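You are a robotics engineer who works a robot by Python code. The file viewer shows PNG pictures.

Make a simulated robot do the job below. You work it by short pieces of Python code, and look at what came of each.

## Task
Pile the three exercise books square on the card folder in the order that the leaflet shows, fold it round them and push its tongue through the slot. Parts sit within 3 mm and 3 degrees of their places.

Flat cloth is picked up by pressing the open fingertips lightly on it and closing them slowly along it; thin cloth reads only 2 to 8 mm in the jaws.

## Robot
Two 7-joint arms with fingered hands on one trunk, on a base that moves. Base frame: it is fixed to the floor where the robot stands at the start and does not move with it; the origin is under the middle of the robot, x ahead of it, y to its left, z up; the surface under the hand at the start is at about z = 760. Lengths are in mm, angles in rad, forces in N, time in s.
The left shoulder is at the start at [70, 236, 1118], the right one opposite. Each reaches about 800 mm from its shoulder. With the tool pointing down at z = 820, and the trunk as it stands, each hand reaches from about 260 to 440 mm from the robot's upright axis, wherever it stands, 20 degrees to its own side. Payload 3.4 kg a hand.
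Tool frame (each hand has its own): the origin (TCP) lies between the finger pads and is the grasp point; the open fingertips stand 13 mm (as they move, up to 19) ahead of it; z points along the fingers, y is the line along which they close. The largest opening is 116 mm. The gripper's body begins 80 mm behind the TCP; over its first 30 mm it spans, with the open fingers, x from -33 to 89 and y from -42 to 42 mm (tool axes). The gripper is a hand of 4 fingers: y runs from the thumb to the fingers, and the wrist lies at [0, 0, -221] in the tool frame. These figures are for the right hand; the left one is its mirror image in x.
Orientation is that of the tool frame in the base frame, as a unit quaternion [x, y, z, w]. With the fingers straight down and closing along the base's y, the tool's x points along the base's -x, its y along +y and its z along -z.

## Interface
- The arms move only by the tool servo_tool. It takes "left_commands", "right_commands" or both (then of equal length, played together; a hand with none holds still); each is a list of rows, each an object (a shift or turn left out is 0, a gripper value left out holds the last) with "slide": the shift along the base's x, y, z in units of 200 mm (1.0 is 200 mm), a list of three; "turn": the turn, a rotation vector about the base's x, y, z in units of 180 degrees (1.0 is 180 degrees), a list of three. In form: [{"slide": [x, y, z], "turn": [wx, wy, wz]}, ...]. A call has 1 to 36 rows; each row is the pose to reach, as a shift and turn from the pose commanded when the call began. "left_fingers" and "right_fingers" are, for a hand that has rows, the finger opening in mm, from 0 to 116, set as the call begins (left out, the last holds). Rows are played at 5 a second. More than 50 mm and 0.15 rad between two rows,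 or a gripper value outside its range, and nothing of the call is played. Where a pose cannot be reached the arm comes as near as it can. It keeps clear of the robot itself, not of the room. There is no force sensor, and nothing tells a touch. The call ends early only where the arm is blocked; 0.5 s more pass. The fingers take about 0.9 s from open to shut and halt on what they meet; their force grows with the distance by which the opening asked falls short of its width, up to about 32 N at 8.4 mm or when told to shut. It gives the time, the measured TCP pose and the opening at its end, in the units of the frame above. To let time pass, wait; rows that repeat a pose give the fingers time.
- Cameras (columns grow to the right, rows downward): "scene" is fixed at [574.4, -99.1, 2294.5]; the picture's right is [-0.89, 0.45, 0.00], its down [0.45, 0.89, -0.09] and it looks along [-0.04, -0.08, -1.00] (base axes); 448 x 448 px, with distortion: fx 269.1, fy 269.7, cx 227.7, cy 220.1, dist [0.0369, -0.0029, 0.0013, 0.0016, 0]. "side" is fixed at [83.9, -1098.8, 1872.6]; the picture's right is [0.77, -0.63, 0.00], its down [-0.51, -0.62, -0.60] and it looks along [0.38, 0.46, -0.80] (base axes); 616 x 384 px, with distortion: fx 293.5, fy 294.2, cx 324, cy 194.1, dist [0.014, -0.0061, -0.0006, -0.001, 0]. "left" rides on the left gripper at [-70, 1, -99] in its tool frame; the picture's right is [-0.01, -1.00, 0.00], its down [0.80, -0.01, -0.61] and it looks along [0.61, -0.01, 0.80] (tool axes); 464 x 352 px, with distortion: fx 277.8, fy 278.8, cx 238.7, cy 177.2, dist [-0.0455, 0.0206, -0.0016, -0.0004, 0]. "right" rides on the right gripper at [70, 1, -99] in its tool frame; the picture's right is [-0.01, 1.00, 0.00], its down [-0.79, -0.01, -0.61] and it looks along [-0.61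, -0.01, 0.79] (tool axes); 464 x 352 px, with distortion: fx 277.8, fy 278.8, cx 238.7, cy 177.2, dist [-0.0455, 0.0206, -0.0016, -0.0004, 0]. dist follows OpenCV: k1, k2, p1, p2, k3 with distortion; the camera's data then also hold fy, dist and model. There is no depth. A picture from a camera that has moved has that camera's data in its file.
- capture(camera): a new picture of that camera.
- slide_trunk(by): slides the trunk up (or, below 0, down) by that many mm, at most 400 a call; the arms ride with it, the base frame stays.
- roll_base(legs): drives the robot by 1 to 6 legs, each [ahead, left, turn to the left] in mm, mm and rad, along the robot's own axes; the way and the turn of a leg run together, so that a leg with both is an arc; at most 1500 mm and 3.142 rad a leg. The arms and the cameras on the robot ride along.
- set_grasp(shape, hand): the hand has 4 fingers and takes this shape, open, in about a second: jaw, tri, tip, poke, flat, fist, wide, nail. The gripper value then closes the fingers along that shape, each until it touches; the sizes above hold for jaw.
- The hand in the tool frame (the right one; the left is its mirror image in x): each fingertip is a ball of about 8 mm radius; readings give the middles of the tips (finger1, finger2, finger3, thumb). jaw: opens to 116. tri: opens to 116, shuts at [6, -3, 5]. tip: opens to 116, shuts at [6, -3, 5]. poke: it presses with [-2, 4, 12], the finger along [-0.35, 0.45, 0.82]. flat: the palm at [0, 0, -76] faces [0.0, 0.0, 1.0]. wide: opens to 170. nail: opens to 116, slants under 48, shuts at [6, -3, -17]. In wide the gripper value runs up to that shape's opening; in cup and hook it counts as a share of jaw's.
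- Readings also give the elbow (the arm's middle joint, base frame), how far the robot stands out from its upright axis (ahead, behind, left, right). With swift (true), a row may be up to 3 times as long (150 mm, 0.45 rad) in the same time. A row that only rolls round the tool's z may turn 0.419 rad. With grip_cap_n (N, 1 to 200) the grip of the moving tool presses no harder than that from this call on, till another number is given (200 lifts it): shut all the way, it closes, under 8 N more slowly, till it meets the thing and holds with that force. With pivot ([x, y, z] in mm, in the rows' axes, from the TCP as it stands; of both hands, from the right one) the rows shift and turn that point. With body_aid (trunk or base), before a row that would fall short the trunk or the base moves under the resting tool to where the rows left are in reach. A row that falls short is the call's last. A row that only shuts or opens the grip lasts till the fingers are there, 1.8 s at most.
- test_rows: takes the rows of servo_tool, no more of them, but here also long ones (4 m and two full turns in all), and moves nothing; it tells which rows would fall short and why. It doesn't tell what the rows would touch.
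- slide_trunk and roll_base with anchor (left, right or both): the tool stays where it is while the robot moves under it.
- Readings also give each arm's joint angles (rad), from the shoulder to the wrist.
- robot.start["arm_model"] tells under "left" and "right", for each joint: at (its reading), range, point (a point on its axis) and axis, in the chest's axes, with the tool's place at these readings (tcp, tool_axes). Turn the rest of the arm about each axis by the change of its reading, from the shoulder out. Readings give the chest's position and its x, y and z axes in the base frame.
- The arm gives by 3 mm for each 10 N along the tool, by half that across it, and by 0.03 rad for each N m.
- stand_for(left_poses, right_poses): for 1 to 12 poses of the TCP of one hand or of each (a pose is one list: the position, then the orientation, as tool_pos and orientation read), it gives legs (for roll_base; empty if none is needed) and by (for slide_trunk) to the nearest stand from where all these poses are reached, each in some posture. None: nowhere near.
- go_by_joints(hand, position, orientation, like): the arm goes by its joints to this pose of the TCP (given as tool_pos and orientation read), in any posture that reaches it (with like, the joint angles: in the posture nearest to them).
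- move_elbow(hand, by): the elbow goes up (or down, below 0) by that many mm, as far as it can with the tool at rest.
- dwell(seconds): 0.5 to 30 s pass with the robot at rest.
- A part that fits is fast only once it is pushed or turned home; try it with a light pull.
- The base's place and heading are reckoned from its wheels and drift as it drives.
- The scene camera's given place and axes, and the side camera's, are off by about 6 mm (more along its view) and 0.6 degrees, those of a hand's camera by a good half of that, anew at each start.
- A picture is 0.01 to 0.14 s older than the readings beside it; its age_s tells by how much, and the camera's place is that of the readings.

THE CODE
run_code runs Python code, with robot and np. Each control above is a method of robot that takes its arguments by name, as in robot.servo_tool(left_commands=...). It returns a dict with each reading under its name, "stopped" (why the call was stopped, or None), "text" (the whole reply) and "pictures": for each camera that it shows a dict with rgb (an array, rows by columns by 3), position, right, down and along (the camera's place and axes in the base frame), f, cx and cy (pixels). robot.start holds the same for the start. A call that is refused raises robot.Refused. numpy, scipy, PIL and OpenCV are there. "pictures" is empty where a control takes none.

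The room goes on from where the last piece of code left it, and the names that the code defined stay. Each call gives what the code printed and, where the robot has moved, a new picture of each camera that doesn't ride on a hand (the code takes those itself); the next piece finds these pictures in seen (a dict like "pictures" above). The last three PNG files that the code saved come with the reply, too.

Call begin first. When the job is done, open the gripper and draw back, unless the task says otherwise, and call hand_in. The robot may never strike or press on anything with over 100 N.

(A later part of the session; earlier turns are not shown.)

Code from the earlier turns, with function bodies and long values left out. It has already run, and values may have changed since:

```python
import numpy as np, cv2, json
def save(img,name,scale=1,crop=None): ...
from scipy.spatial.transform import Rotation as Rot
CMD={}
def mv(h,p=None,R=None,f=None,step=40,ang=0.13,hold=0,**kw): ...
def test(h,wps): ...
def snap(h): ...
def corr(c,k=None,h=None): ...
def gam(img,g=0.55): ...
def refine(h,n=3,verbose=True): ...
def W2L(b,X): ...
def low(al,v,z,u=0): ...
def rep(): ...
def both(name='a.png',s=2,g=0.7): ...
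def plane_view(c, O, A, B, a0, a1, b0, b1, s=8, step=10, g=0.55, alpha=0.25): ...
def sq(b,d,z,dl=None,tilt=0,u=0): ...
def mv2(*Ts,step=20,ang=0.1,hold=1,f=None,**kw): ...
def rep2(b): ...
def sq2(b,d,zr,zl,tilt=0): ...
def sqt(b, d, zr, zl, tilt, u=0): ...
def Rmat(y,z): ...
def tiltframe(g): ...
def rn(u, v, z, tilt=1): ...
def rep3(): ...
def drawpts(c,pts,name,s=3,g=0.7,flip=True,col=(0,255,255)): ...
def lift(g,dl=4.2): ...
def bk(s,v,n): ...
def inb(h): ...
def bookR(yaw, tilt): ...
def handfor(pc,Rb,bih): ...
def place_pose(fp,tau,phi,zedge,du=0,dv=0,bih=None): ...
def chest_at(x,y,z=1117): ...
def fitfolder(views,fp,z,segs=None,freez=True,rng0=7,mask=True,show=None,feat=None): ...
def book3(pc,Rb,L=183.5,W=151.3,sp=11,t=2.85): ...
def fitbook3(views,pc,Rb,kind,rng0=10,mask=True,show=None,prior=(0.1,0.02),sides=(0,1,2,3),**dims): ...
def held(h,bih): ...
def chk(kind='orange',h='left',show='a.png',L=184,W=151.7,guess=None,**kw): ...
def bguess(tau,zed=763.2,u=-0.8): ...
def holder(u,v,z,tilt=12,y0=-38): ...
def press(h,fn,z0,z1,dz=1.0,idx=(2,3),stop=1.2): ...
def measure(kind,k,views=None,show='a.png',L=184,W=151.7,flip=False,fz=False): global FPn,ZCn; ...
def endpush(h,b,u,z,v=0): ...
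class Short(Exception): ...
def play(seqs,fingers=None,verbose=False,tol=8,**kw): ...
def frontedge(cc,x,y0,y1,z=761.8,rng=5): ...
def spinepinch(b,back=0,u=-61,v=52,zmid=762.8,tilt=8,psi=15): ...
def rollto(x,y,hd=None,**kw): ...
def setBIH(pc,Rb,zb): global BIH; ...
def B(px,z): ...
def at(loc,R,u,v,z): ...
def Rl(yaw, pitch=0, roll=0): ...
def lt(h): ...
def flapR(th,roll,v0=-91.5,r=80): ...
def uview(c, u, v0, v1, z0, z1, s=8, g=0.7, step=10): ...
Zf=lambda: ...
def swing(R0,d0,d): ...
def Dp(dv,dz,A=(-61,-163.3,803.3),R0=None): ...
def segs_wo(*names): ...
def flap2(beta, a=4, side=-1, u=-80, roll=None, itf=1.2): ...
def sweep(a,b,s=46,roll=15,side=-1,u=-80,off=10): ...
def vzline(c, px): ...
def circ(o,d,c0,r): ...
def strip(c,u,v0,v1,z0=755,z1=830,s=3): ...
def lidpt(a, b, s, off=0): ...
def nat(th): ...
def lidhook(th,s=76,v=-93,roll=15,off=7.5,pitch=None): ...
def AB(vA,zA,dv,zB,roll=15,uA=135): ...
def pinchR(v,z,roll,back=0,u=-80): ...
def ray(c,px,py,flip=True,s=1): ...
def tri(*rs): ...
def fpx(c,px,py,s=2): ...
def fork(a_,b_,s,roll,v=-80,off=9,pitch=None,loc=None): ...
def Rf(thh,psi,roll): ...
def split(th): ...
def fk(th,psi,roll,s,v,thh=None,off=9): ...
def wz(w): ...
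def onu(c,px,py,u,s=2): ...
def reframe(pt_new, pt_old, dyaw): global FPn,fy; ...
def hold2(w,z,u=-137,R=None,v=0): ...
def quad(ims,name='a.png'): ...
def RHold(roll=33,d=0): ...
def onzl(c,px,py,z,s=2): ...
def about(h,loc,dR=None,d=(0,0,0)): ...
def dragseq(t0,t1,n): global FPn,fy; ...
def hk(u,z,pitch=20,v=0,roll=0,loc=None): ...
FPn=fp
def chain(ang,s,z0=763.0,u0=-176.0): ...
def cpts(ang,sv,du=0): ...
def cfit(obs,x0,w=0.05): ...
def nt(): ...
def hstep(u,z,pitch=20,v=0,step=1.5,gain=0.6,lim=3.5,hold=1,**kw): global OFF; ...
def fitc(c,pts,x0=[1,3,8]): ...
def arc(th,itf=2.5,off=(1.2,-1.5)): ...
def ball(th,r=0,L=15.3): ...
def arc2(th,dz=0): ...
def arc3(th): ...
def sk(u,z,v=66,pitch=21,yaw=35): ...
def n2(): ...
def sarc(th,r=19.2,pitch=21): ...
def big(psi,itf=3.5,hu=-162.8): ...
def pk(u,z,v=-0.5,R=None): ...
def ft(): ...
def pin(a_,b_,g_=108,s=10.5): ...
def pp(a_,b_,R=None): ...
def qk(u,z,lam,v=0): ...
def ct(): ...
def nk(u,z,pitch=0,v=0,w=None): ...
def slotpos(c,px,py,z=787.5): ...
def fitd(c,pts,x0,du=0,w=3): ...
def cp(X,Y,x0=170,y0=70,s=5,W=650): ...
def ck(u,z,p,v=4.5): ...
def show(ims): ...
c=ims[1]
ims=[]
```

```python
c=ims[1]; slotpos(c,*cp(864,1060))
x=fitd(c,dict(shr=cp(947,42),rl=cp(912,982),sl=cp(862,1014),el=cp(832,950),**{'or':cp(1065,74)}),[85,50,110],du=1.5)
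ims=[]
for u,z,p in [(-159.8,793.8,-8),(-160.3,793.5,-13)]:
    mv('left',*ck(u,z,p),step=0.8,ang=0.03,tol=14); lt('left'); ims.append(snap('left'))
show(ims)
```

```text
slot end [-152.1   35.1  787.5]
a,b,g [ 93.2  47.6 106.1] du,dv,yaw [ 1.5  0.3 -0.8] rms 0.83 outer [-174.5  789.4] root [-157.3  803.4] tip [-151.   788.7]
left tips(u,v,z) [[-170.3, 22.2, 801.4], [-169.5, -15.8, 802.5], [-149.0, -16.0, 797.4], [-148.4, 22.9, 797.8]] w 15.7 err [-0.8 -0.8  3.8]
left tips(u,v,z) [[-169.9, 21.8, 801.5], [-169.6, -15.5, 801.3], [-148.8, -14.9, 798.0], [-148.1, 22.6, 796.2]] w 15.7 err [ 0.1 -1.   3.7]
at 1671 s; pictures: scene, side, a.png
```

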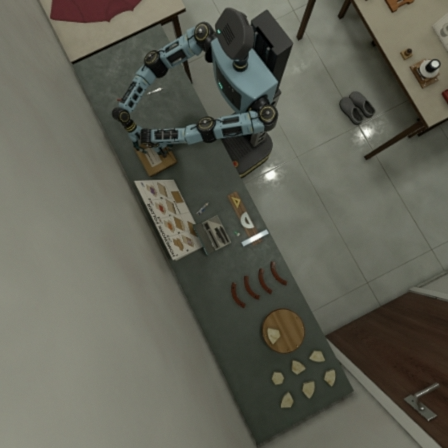

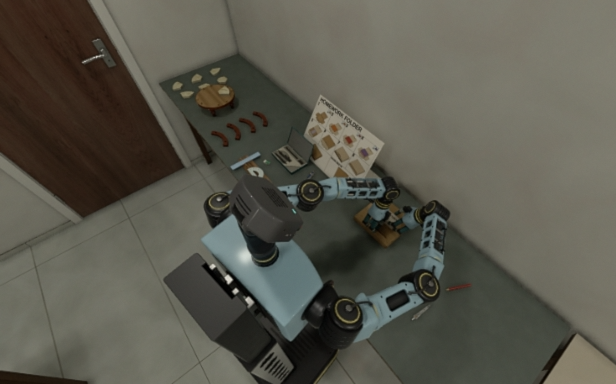

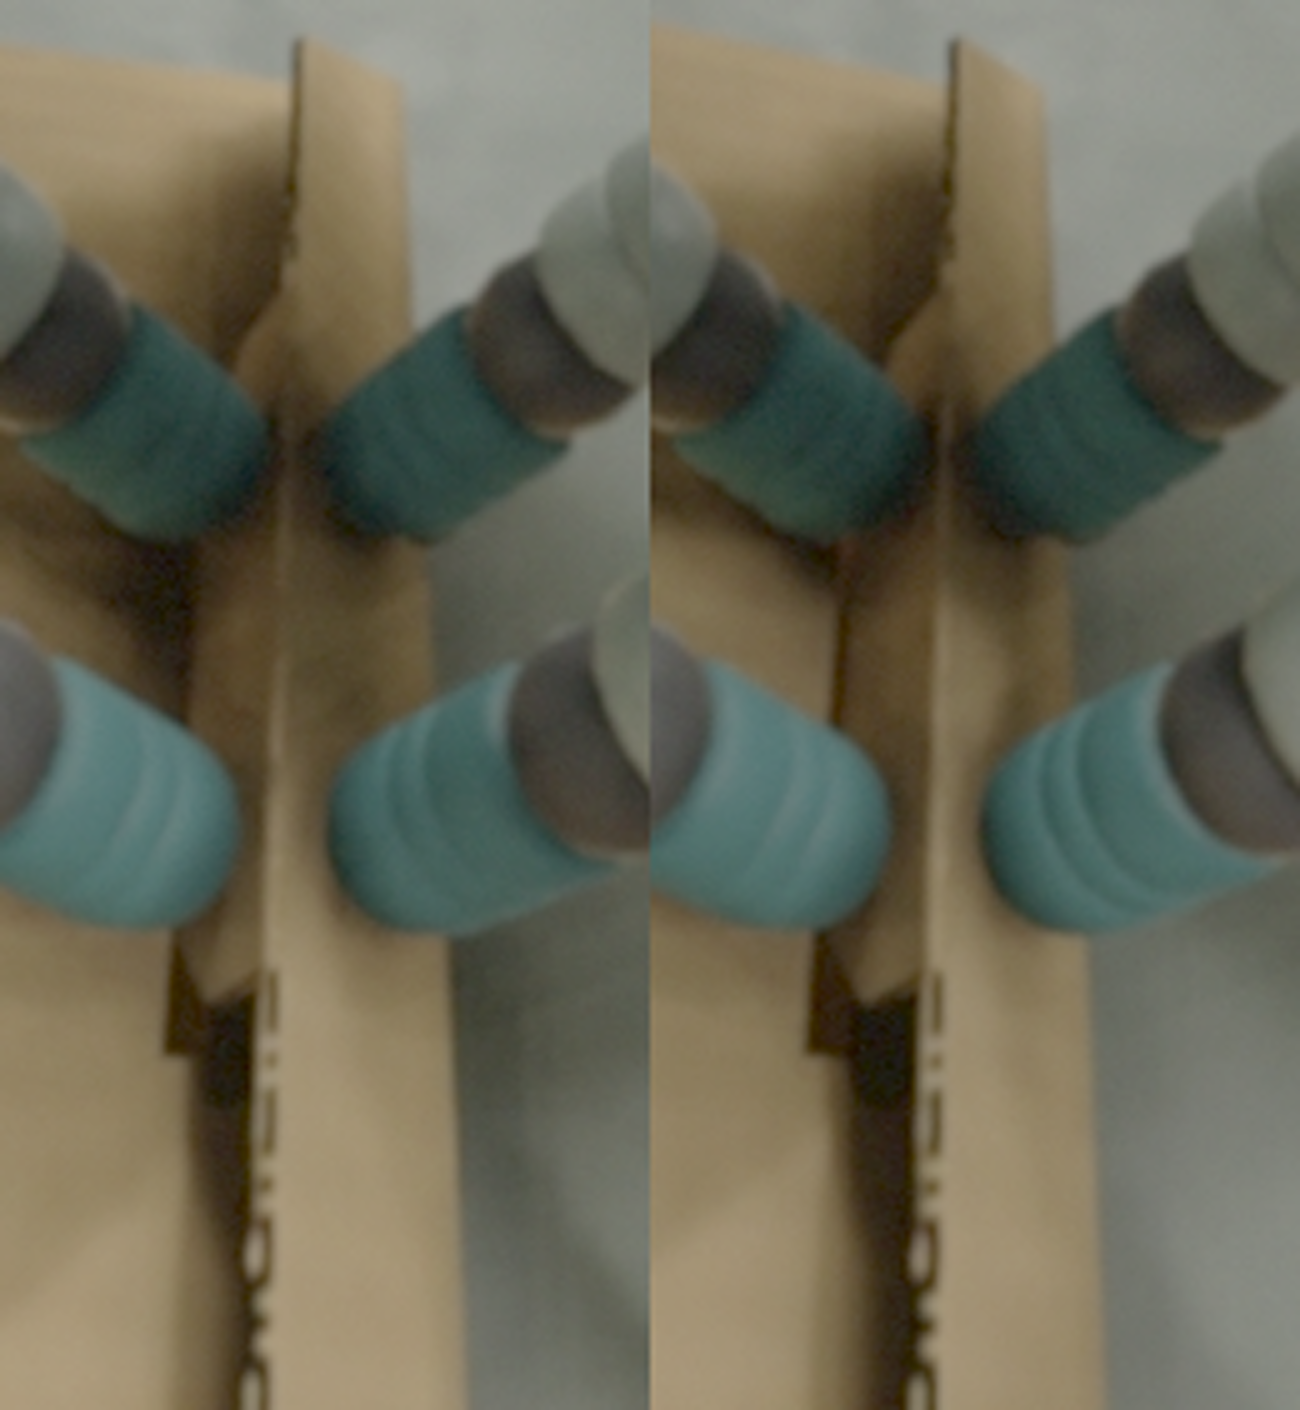

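```python
ims=[]
mv('left',*ck(-160.3,793.3,-11),step=0.8,ang=0.03,tol=14); lt('left')
for capn in [11,14]:
    mv('left',None,None,f=0,hold=2,tol=14,grip_cap_n=capn); lt('left'); ims.append(snap('left'))
show(ims)
```

```text
left tips(u,v,z) [[-170.4, 21.7, 800.0], [-169.2, -15.8, 801.1], [-149.1, -15.0, 797.0], [-148.4, 22.5, 795.4]] w 15.7 err [-0.2 -1.2  2.6]
left tips(u,v,z) [[-170.4, 21.7, 800.0], [-169.2, -15.8, 801.1], [-149.1, -15.0, 797.0], [-148.4, 22.5, 795.4]] w 15.7 err [-0.2 -1.2  2.6]
left tips(u,v,z) [[-170.4, 21.7, 800.0], [-169.2, -15.8, 801.1], [-149.1, -15.0, 797.0], [-148.4, 22.5, 795.4]] w 15.7 err [-0.2 -1.2  2.6]
at 1674 s; pictures: scene, side, a.png
```

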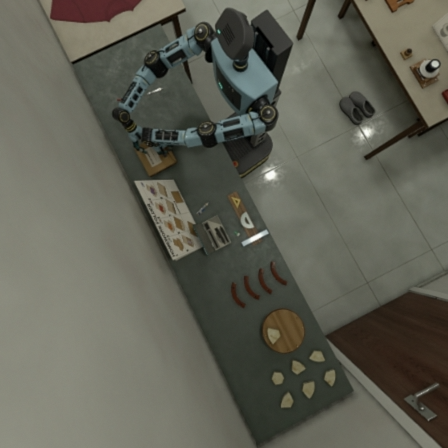

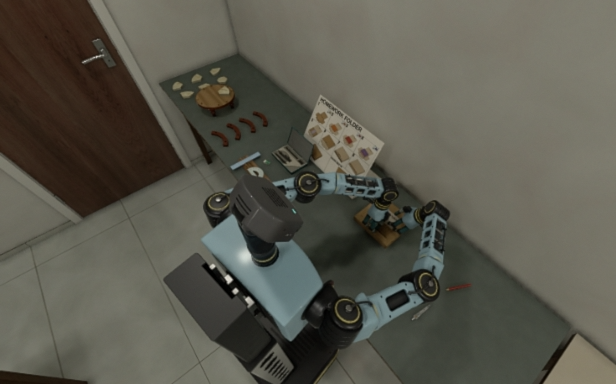

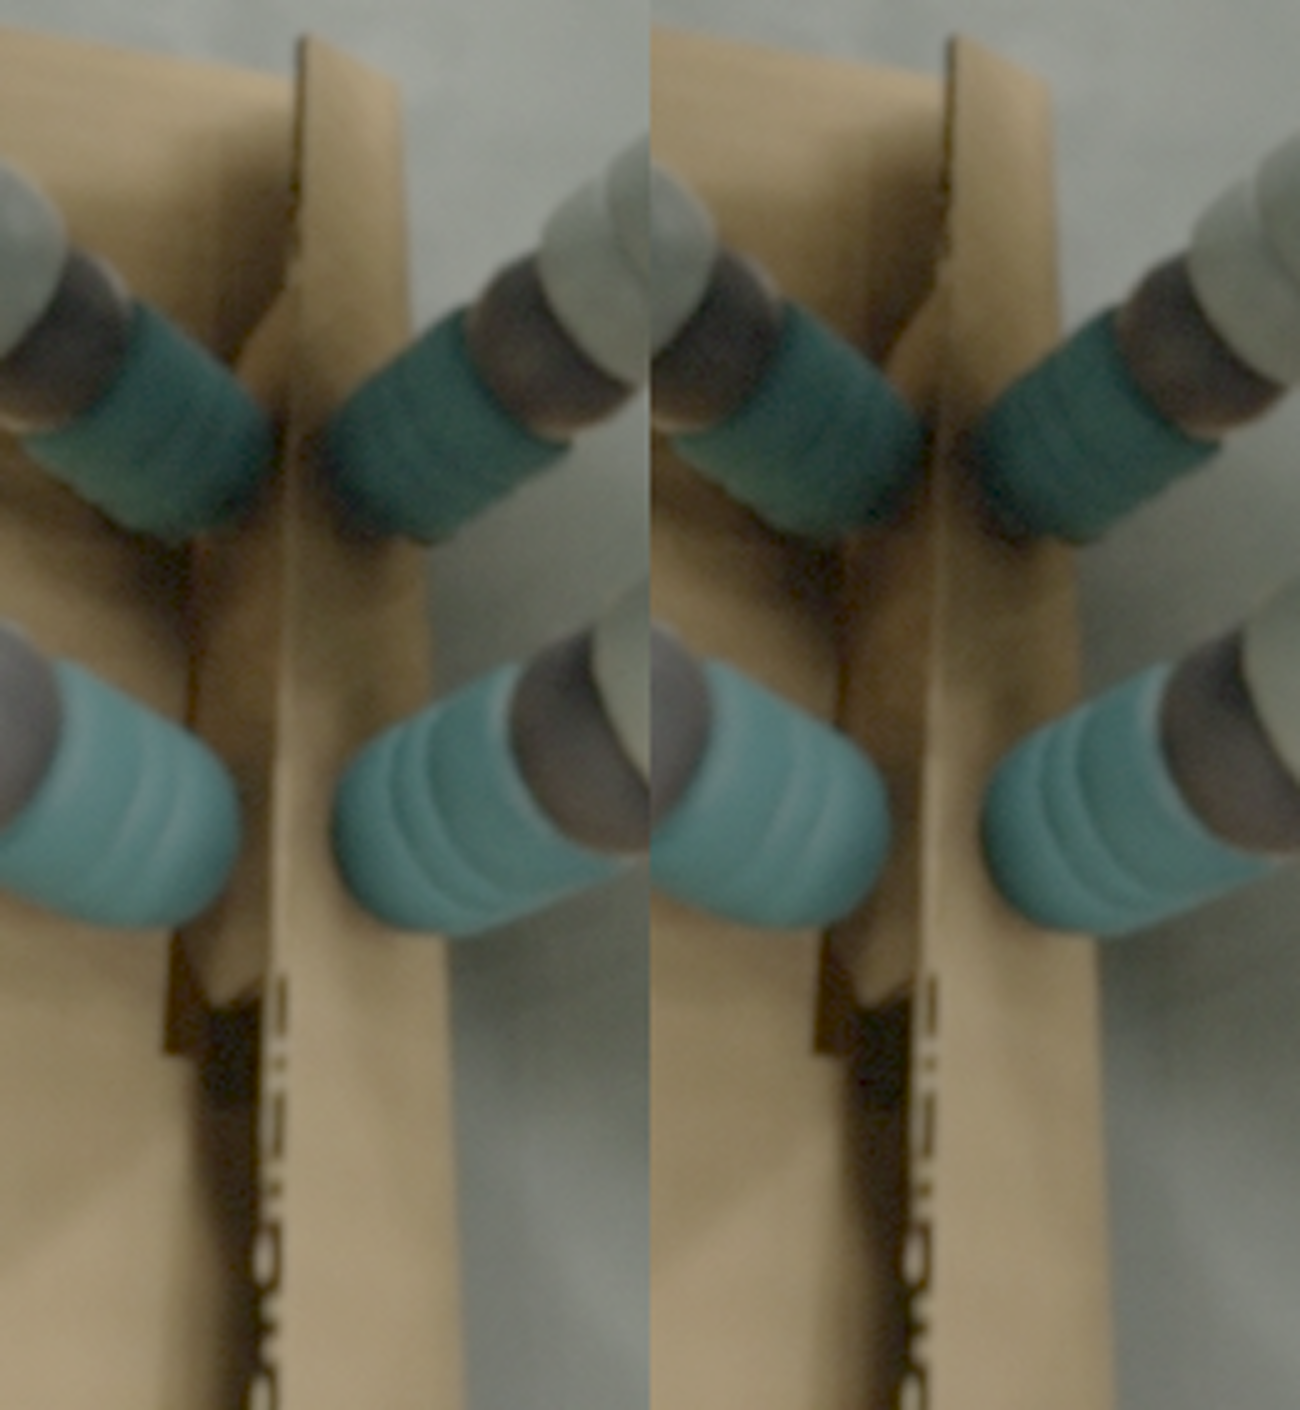

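```python
ims=[]
for u,z,p in [(-161,792.6,-7),(-161.3,792.2,-3)]:
    mv('left',*ck(u,z,p),step=0.8,ang=0.02,tol=14,grip_cap_n=10); lt('left'); ims.append(snap('left'))
show(ims)
```

```text
left tips(u,v,z) [[-171.2, 22.5, 800.4], [-170.3, -15.3, 800.8], [-150.3, -14.8, 796.4], [-148.9, 23.4, 796.0]] w 16.0 err [-0.4 -0.6  3.6]
left tips(u,v,z) [[-171.1, 23.9, 797.7], [-170.4, -14.9, 798.4], [-150.7, -14.0, 795.6], [-149.2, 24.2, 795.1]] w 16.5 err [-0.5  0.2  2.3]
at 1676 s; pictures: scene, side, a.png
```

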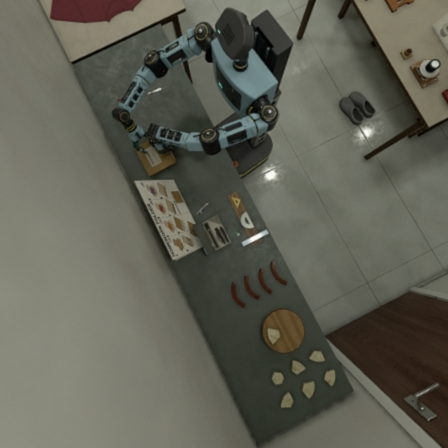

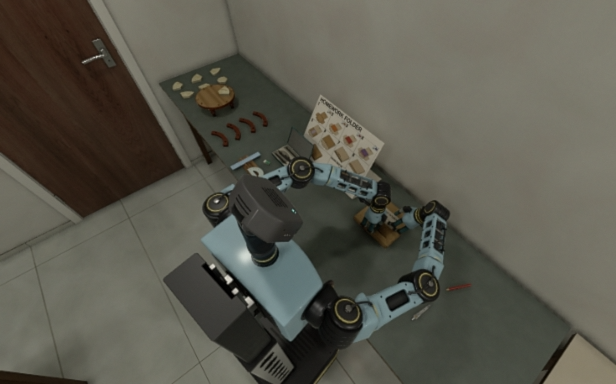

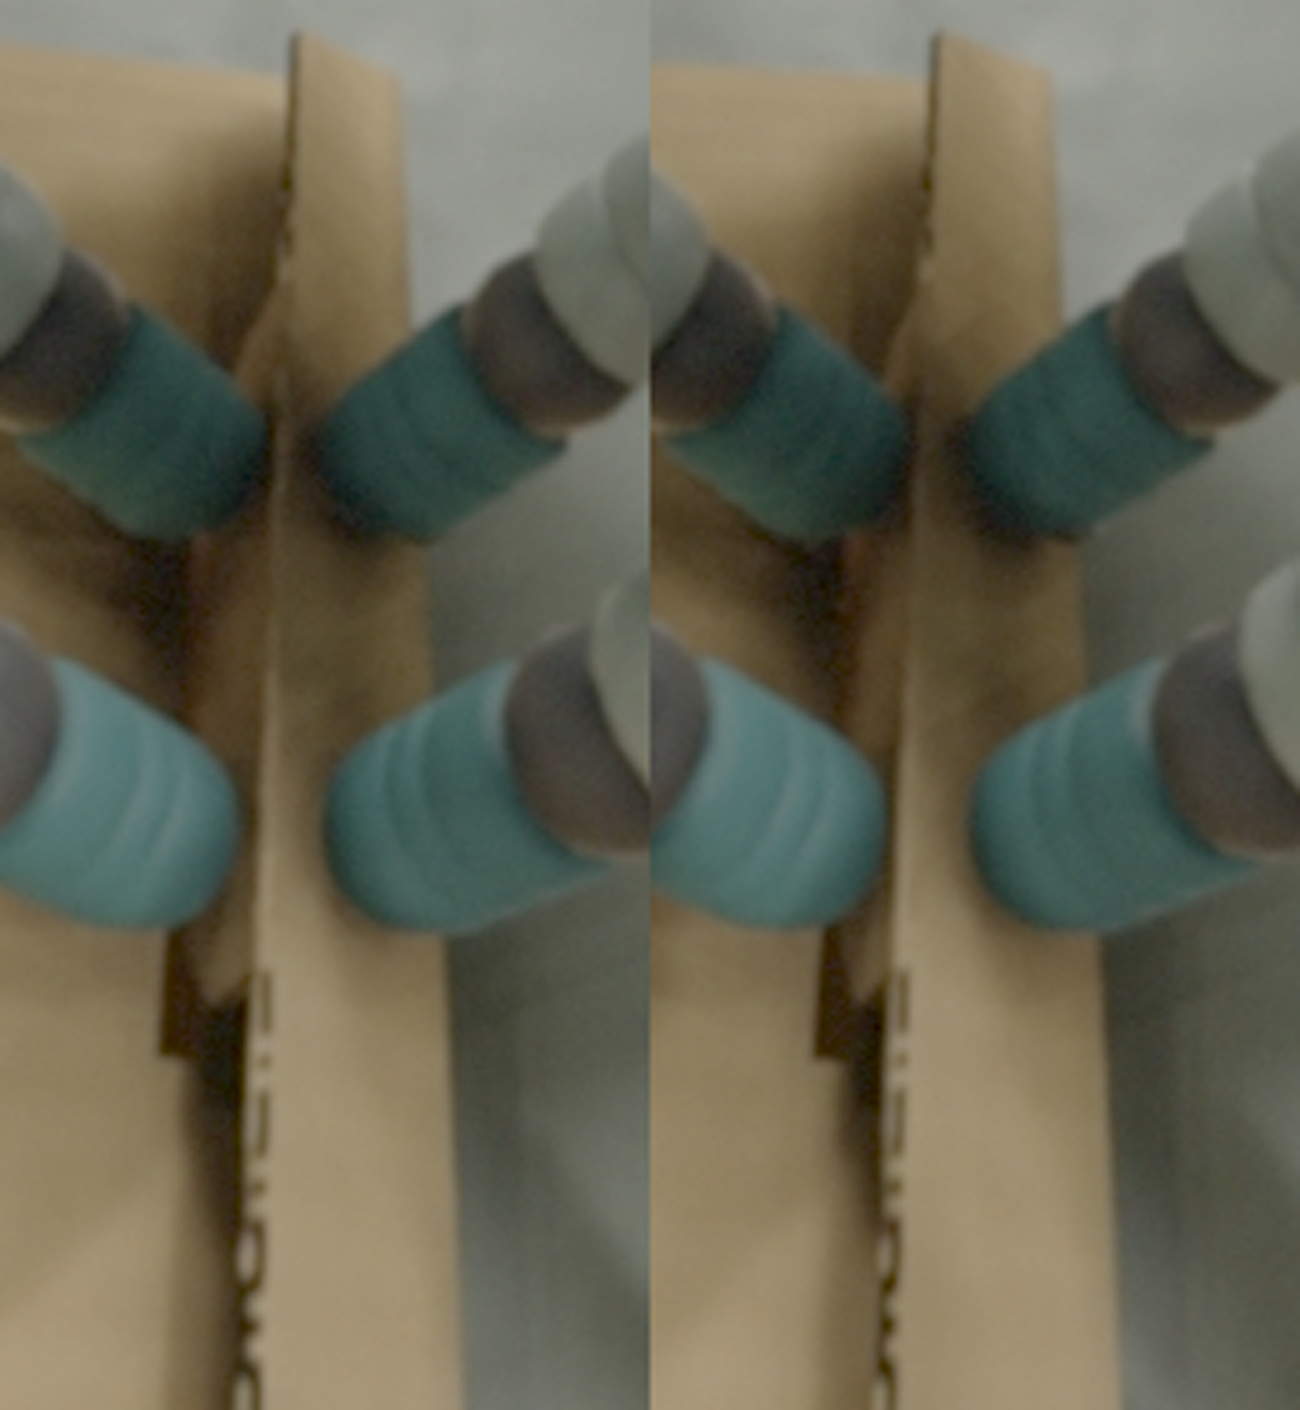

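```python
c=ims[1]; slotpos(c,*cp(834,1059))
x=fitd(c,dict(shr=cp(937,31),rl=cp(891,975),sl=cp(859,1008),**{'or':cp(1050,70)}),[85,50,115],du=2.0)
print(W2L(FPn,np.array([corr(c)['position']])))
b=snap('right'); save(np.hstack([cv2.resize(gam(b['rgb'][::-1,::-1][110:250,0:160],0.55),None,fx=5,fy=5,interpolation=cv2.INTER_CUBIC),cv2.resize(gam(c['rgb'][::-1,::-1][240:310,190:240],0.4),None,fx=10,fy=10,interpolation=cv2.INTER_CUBIC)]),'a.png',1)
```

```text
slot end [-153.2   35.4  787.5]
a,b,g [ 90.3  47.  119. ] du,dv,yaw [ 2.   0.4 -0.9] rms 0.6 outer [-175.9  789.4] root [-159.5  804.4] tip [-155.7  788.9]
[[-154.62   67.29  897.92]]
at 1676 s; pictures: a.png
```

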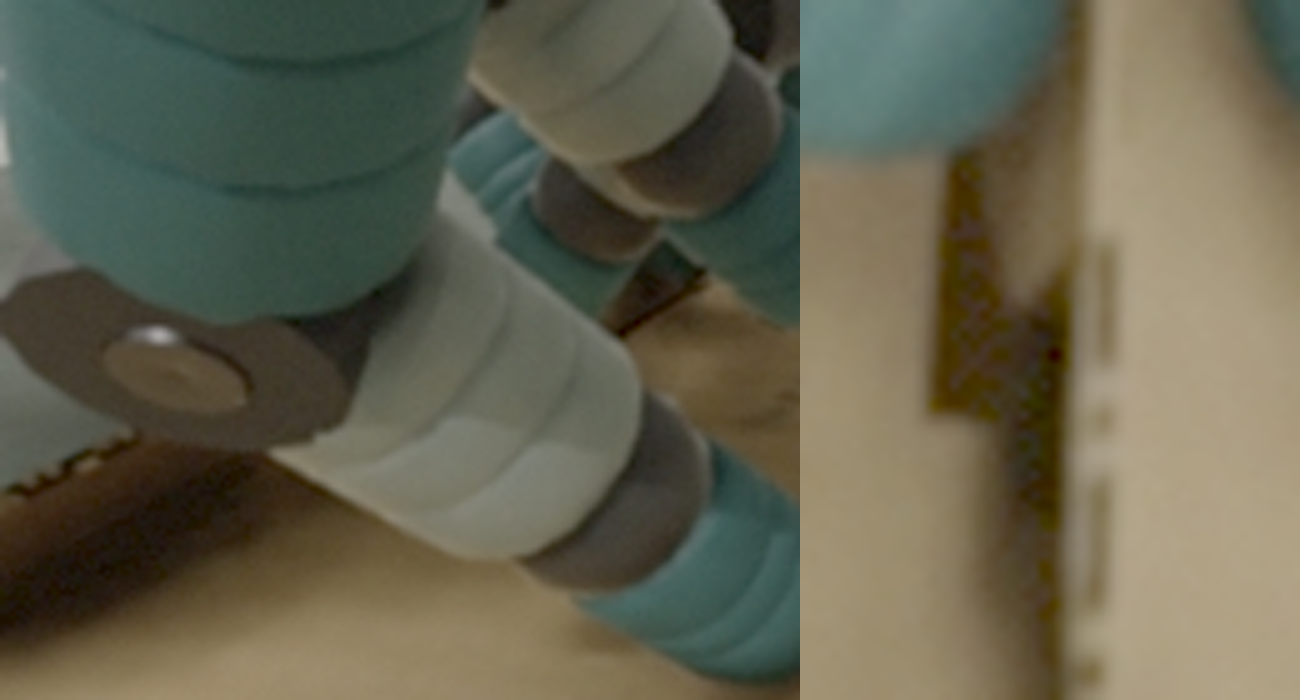

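```python
ims=[]
for u,z,p in [(-160.2,791.4,-3),(-159.1,790.6,-3)]:
    mv('left',*ck(u,z,p),step=0.6,ang=0.02,tol=14); lt('left'); ims.append(snap('left'))
show(ims)
```

```text
left tips(u,v,z) [[-170.8, 24.0, 797.7], [-171.4, -15.3, 798.6], [-150.4, -13.9, 795.6], [-148.9, 24.3, 795.1]] w 16.5 err [-1.3  0.2  3.1]
left tips(u,v,z) [[-170.1, 23.0, 799.5], [-170.2, -15.8, 800.2], [-149.1, -14.4, 797.1], [-147.6, 23.8, 796.7]] w 16.5 err [-1.  -0.2  5.5]
at 1678 s; pictures: scene, side, a.png
```

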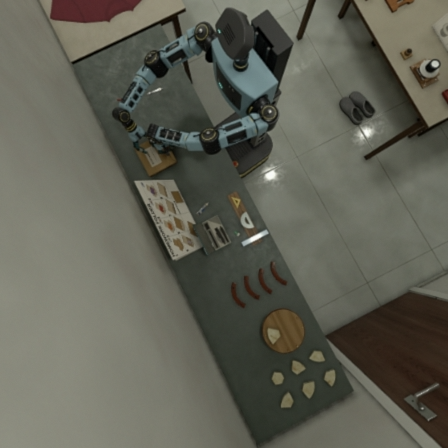

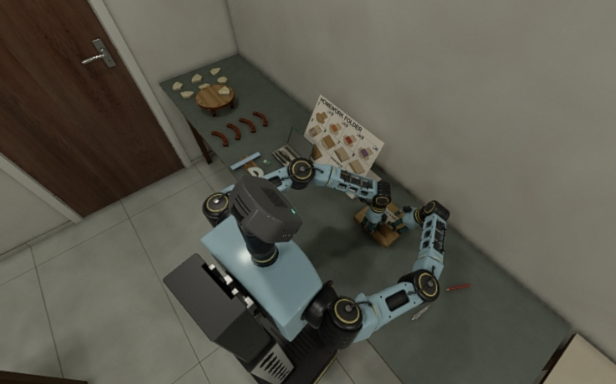

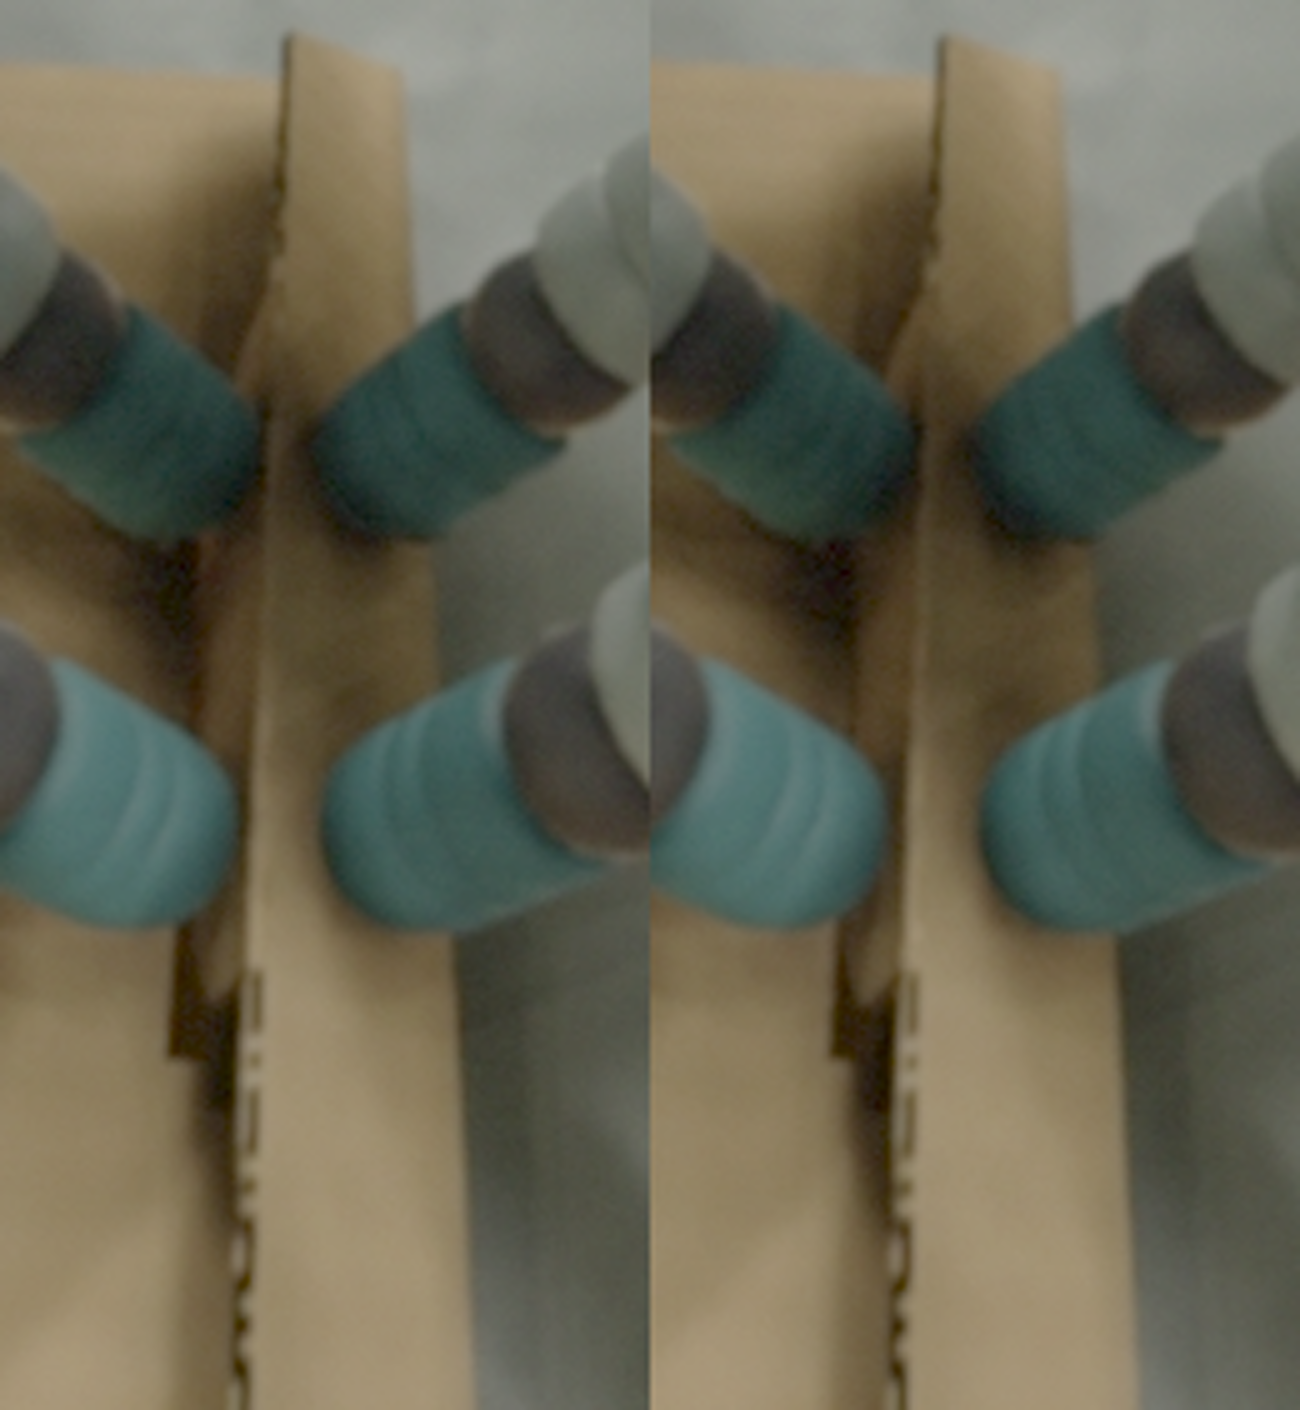

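```python
ims=[]
mv('left',*ck(-160,791.8,-3),step=0.6,ang=0.02,tol=14); lt('left'); ims.append(snap('left'))
p,R=CMD['right']; PR0=p.copy()
mv('right',p+[0,0,5.5],R,step=1,tol=16); lt('right'); lt('left');ims.append(snap('left'))
mv('right',p+[0,0,9],R,step=0.7,tol=16); lt('right'); lt('left');ims.append(snap('left'))
show(ims)
```

```text
left tips(u,v,z) [[-170.6, 23.0, 799.5], [-170.7, -15.8, 800.2], [-149.6, -14.4, 797.1], [-148.1, 23.8, 796.7]] w 16.3 err [-0.7 -0.2  4.3]
right tips(u,v,z) [[-94.9, -68.3, 793.9], [-99.8, -36.8, 814.8], [-45.5, -25.7, 815.1], [-38.0, -57.0, 793.6]] w 40.2 err [ 1.1 -1.2  1.5]
left tips(u,v,z) [[-170.4, 23.0, 799.5], [-170.5, -15.8, 800.2], [-149.4, -14.4, 797.1], [-147.9, 23.8, 796.7]] w 16.4 err [-0.5 -0.2  4.3]
right tips(u,v,z) [[-93.7, -68.4, 796.3], [-100.5, -36.2, 816.0], [-46.2, -25.2, 816.0], [-38.8, -56.4, 794.5]] w 39.5 err [ 0.3 -0.7 -1. ]
left tips(u,v,z) [[-170.1, 22.8, 799.6], [-170.2, -16.0, 800.3], [-149.1, -14.6, 797.2], [-147.6, 23.6, 796.8]] w 16.4 err [-0.2 -0.4  4.4]
at 1683 s; pictures: scene, side, a.png
```

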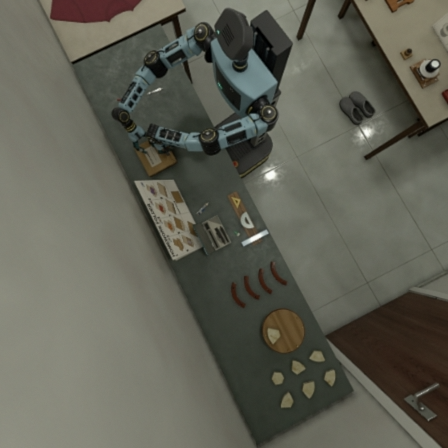

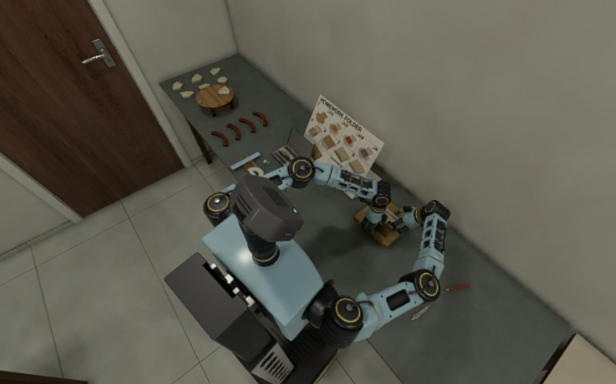

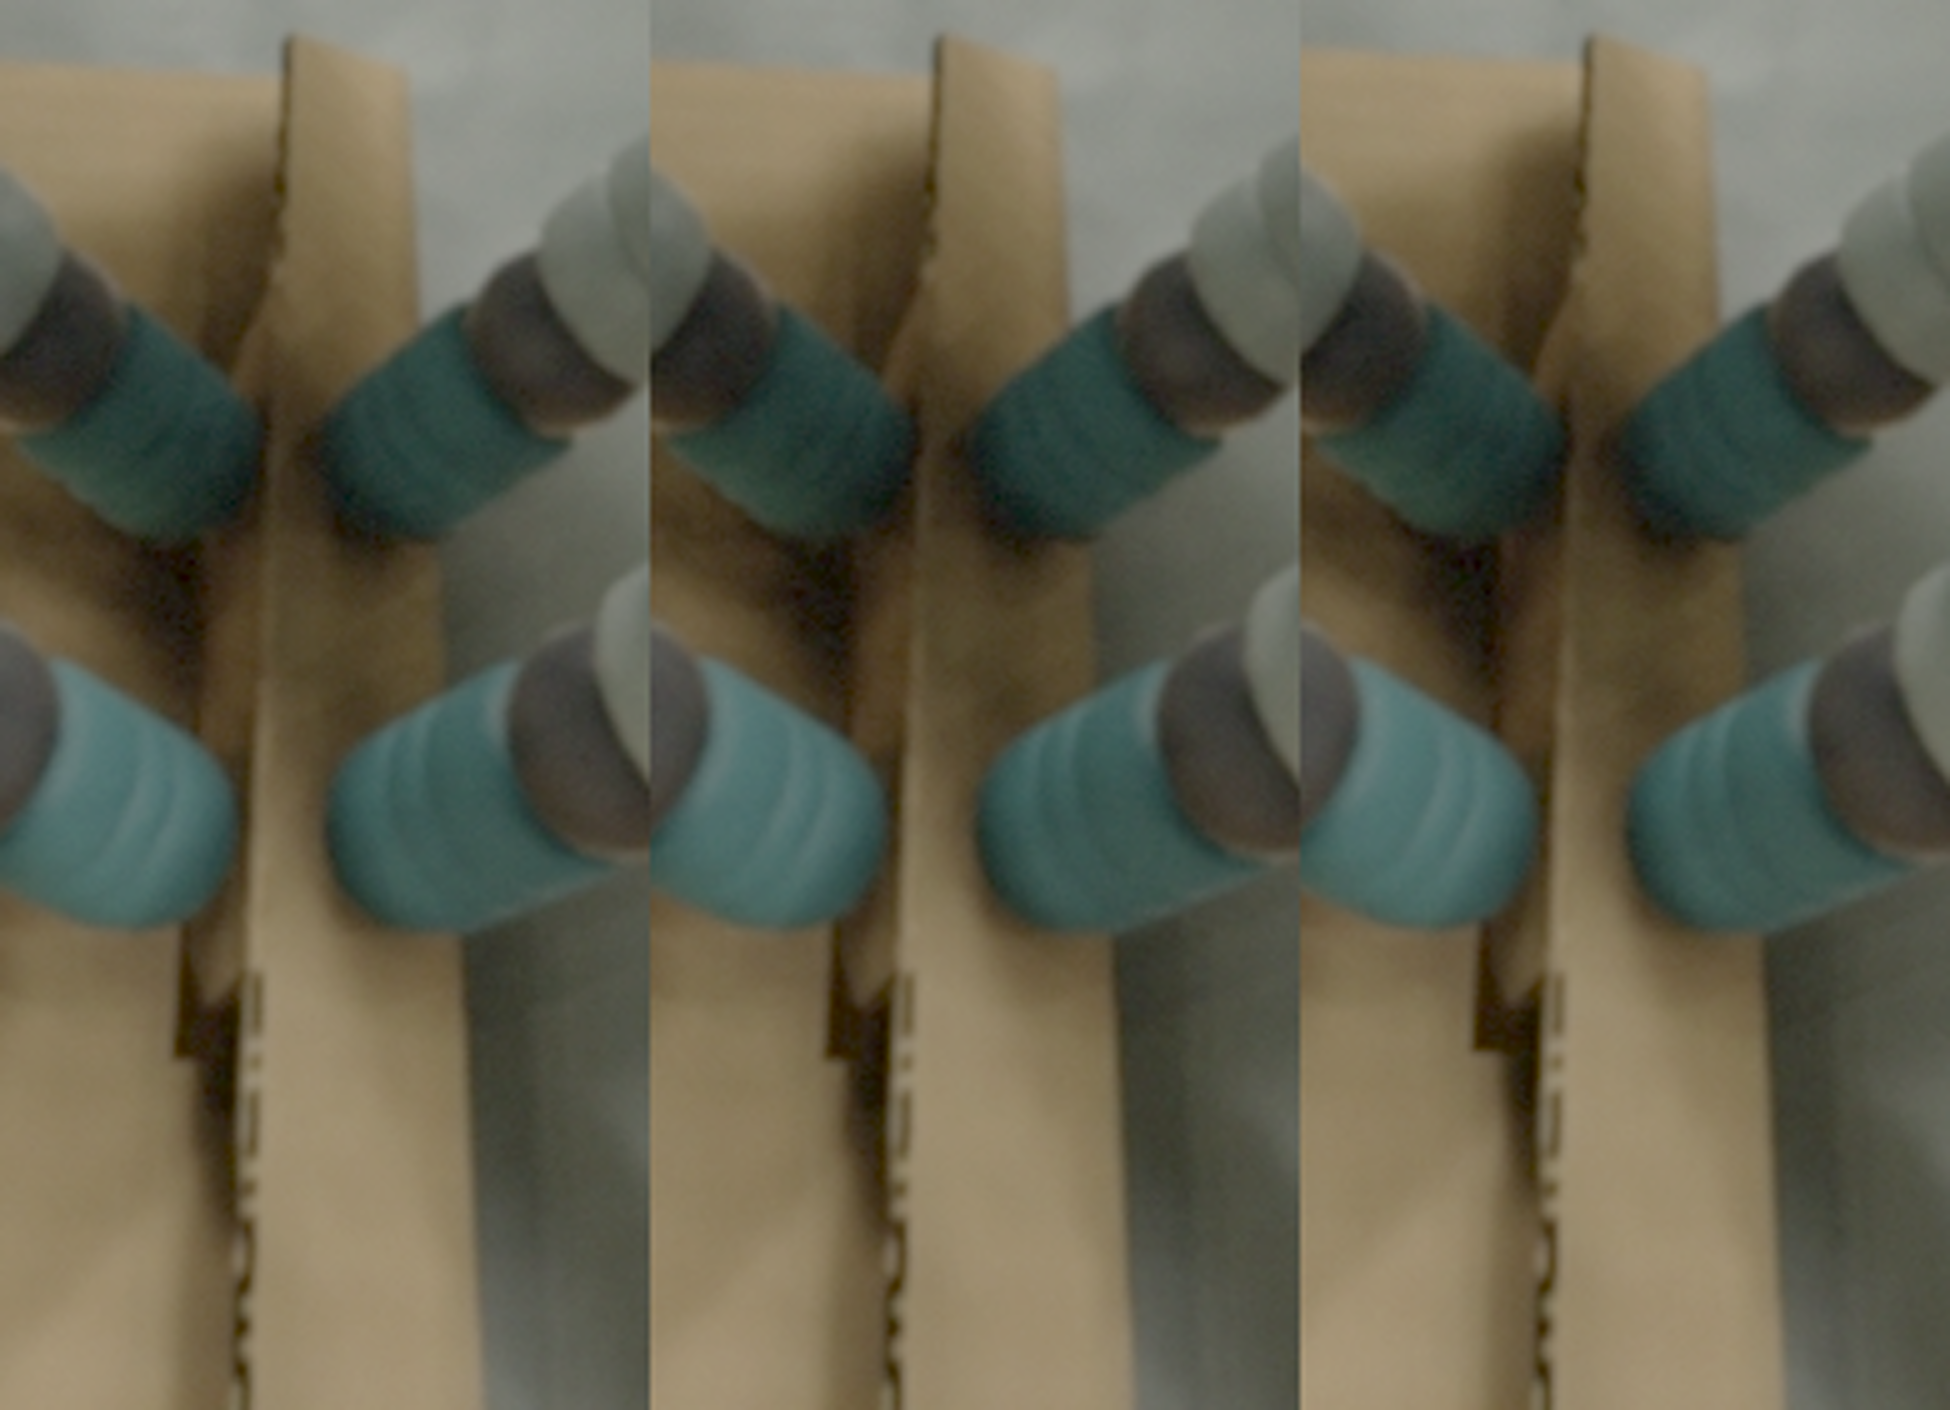

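```python
p,R=CMD['right']
mv('right',p+[0,0,3.5],R,step=0.7,tol=16); lt('right'); lt('left')
c=snap('left'); b=snap('right')
save(np.hstack([cv2.resize(gam(b['rgb'][::-1,::-1][110:392,0:190],0.55),None,fx=5,fy=5,interpolation=cv2.INTER_CUBIC),cv2.resize(gam(c['rgb'][::-1,::-1][70:312,170:300],0.5),None,fx=5,fy=5,interpolation=cv2.INTER_CUBIC)]),'a.png',1)
```

```text
right tips(u,v,z) [[-93.9, -65.4, 798.7], [-100.0, -34.5, 819.8], [-45.7, -23.5, 820.0], [-38.2, -54.8, 798.4]] w 39.3 err [ 0.7  1.  -0.6]
left tips(u,v,z) [[-170.0, 22.8, 799.6], [-170.1, -16.0, 800.3], [-149.0, -14.6, 797.2], [-147.5, 23.6, 796.8]] w 16.4 err [-0.1 -0.4  4.4]
at 1684 s; pictures: scene, side, a.png
```

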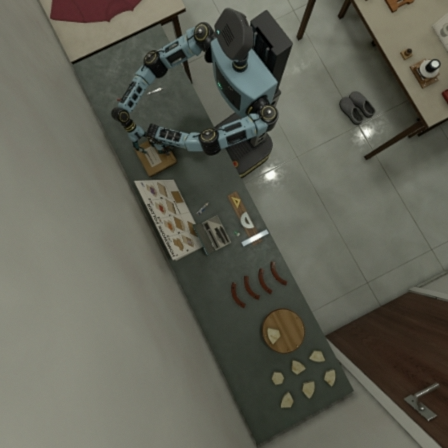

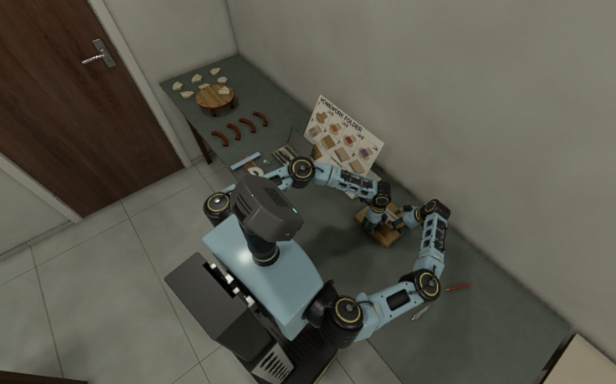

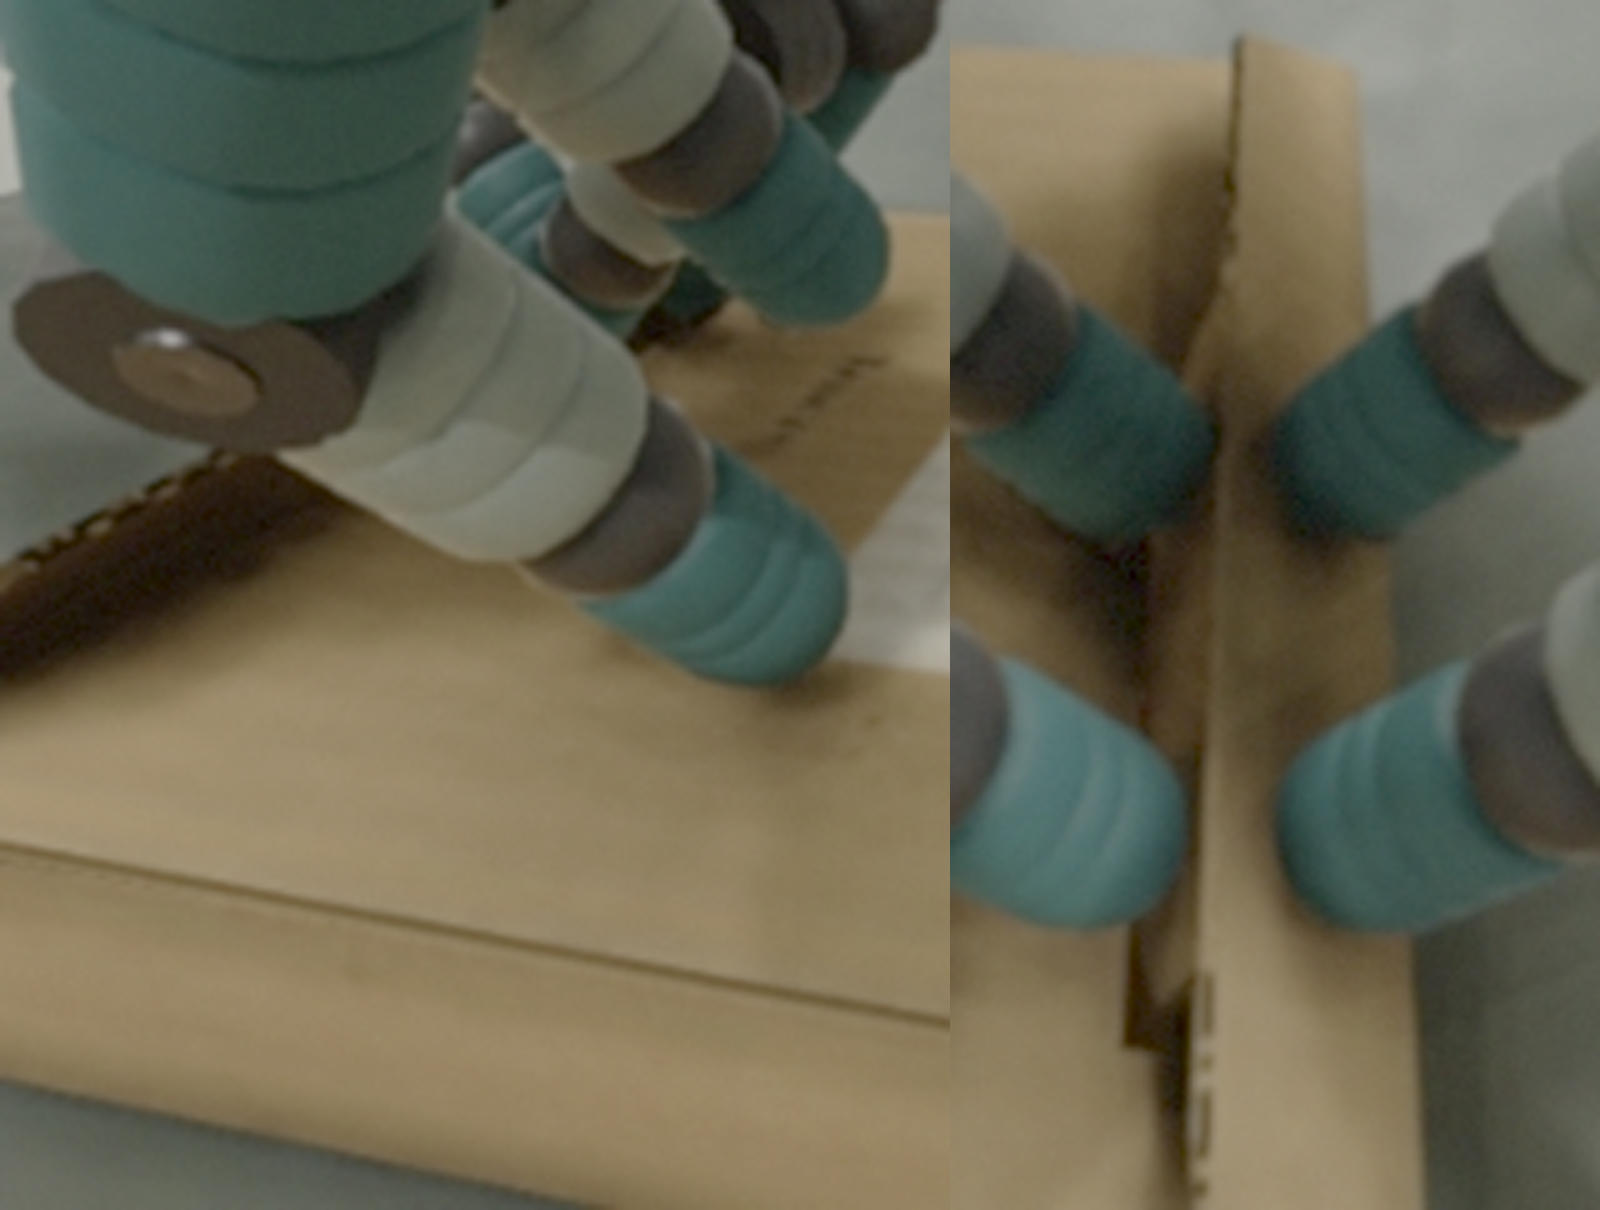

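```python
def rk(u,v,z,w=100,d=6,roll=33,pitch=0): return at([19,w/2+8,5],Rot.from_euler('z',d,degrees=True)*Rl(90,pitch,roll),u,v,z)
test('right',[rk(-125,-80,825),rk(-168,-72,825),rk(-168,-70,806),rk(-162,-70,795)])
p,R=CMD['right']
mv('right',p+[0,-12,24],R,step=8,tol=16)
mv('right',*rk(-128,-82,826),f=100,step=8,hold=2,tol=16,grip_cap_n=200); lt('right')
mv('right',*rk(-168,-78,826),step=8,tol=16); lt('right'); lt('left')
a,b=both('a.png')
```

```text
every row is in reach
right fingertips at the last pose, as now bent (base frame): [[688.0, -788.0, 794.0], [682.0, -757.0, 815.0], [737.0, -747.0, 814.0], [743.0, -778.0, 794.0]]
right tips(u,v,z) [[-127.4, -81.2, 823.8], [-131.0, -49.4, 845.5], [-17.0, -37.4, 845.3], [-13.8, -69.4, 824.0]] w 100.9 err [-0.8  0.7 -1.2]
right tips(u,v,z) [[-165.7, -78.1, 823.9], [-170.6, -46.6, 845.8], [-54.8, -34.9, 845.4], [-52.1, -66.4, 824.3]] w 101.3 err [ 1. -0. -1.]
left tips(u,v,z) [[-169.7, 22.6, 799.5], [-169.8, -16.2, 800.2], [-148.7, -14.8, 797.1], [-147.3, 23.4, 796.7]] w 16.4 err [ 0.2 -0.6  4.3]
at 1688 s; pictures: scene, side, a.png
```

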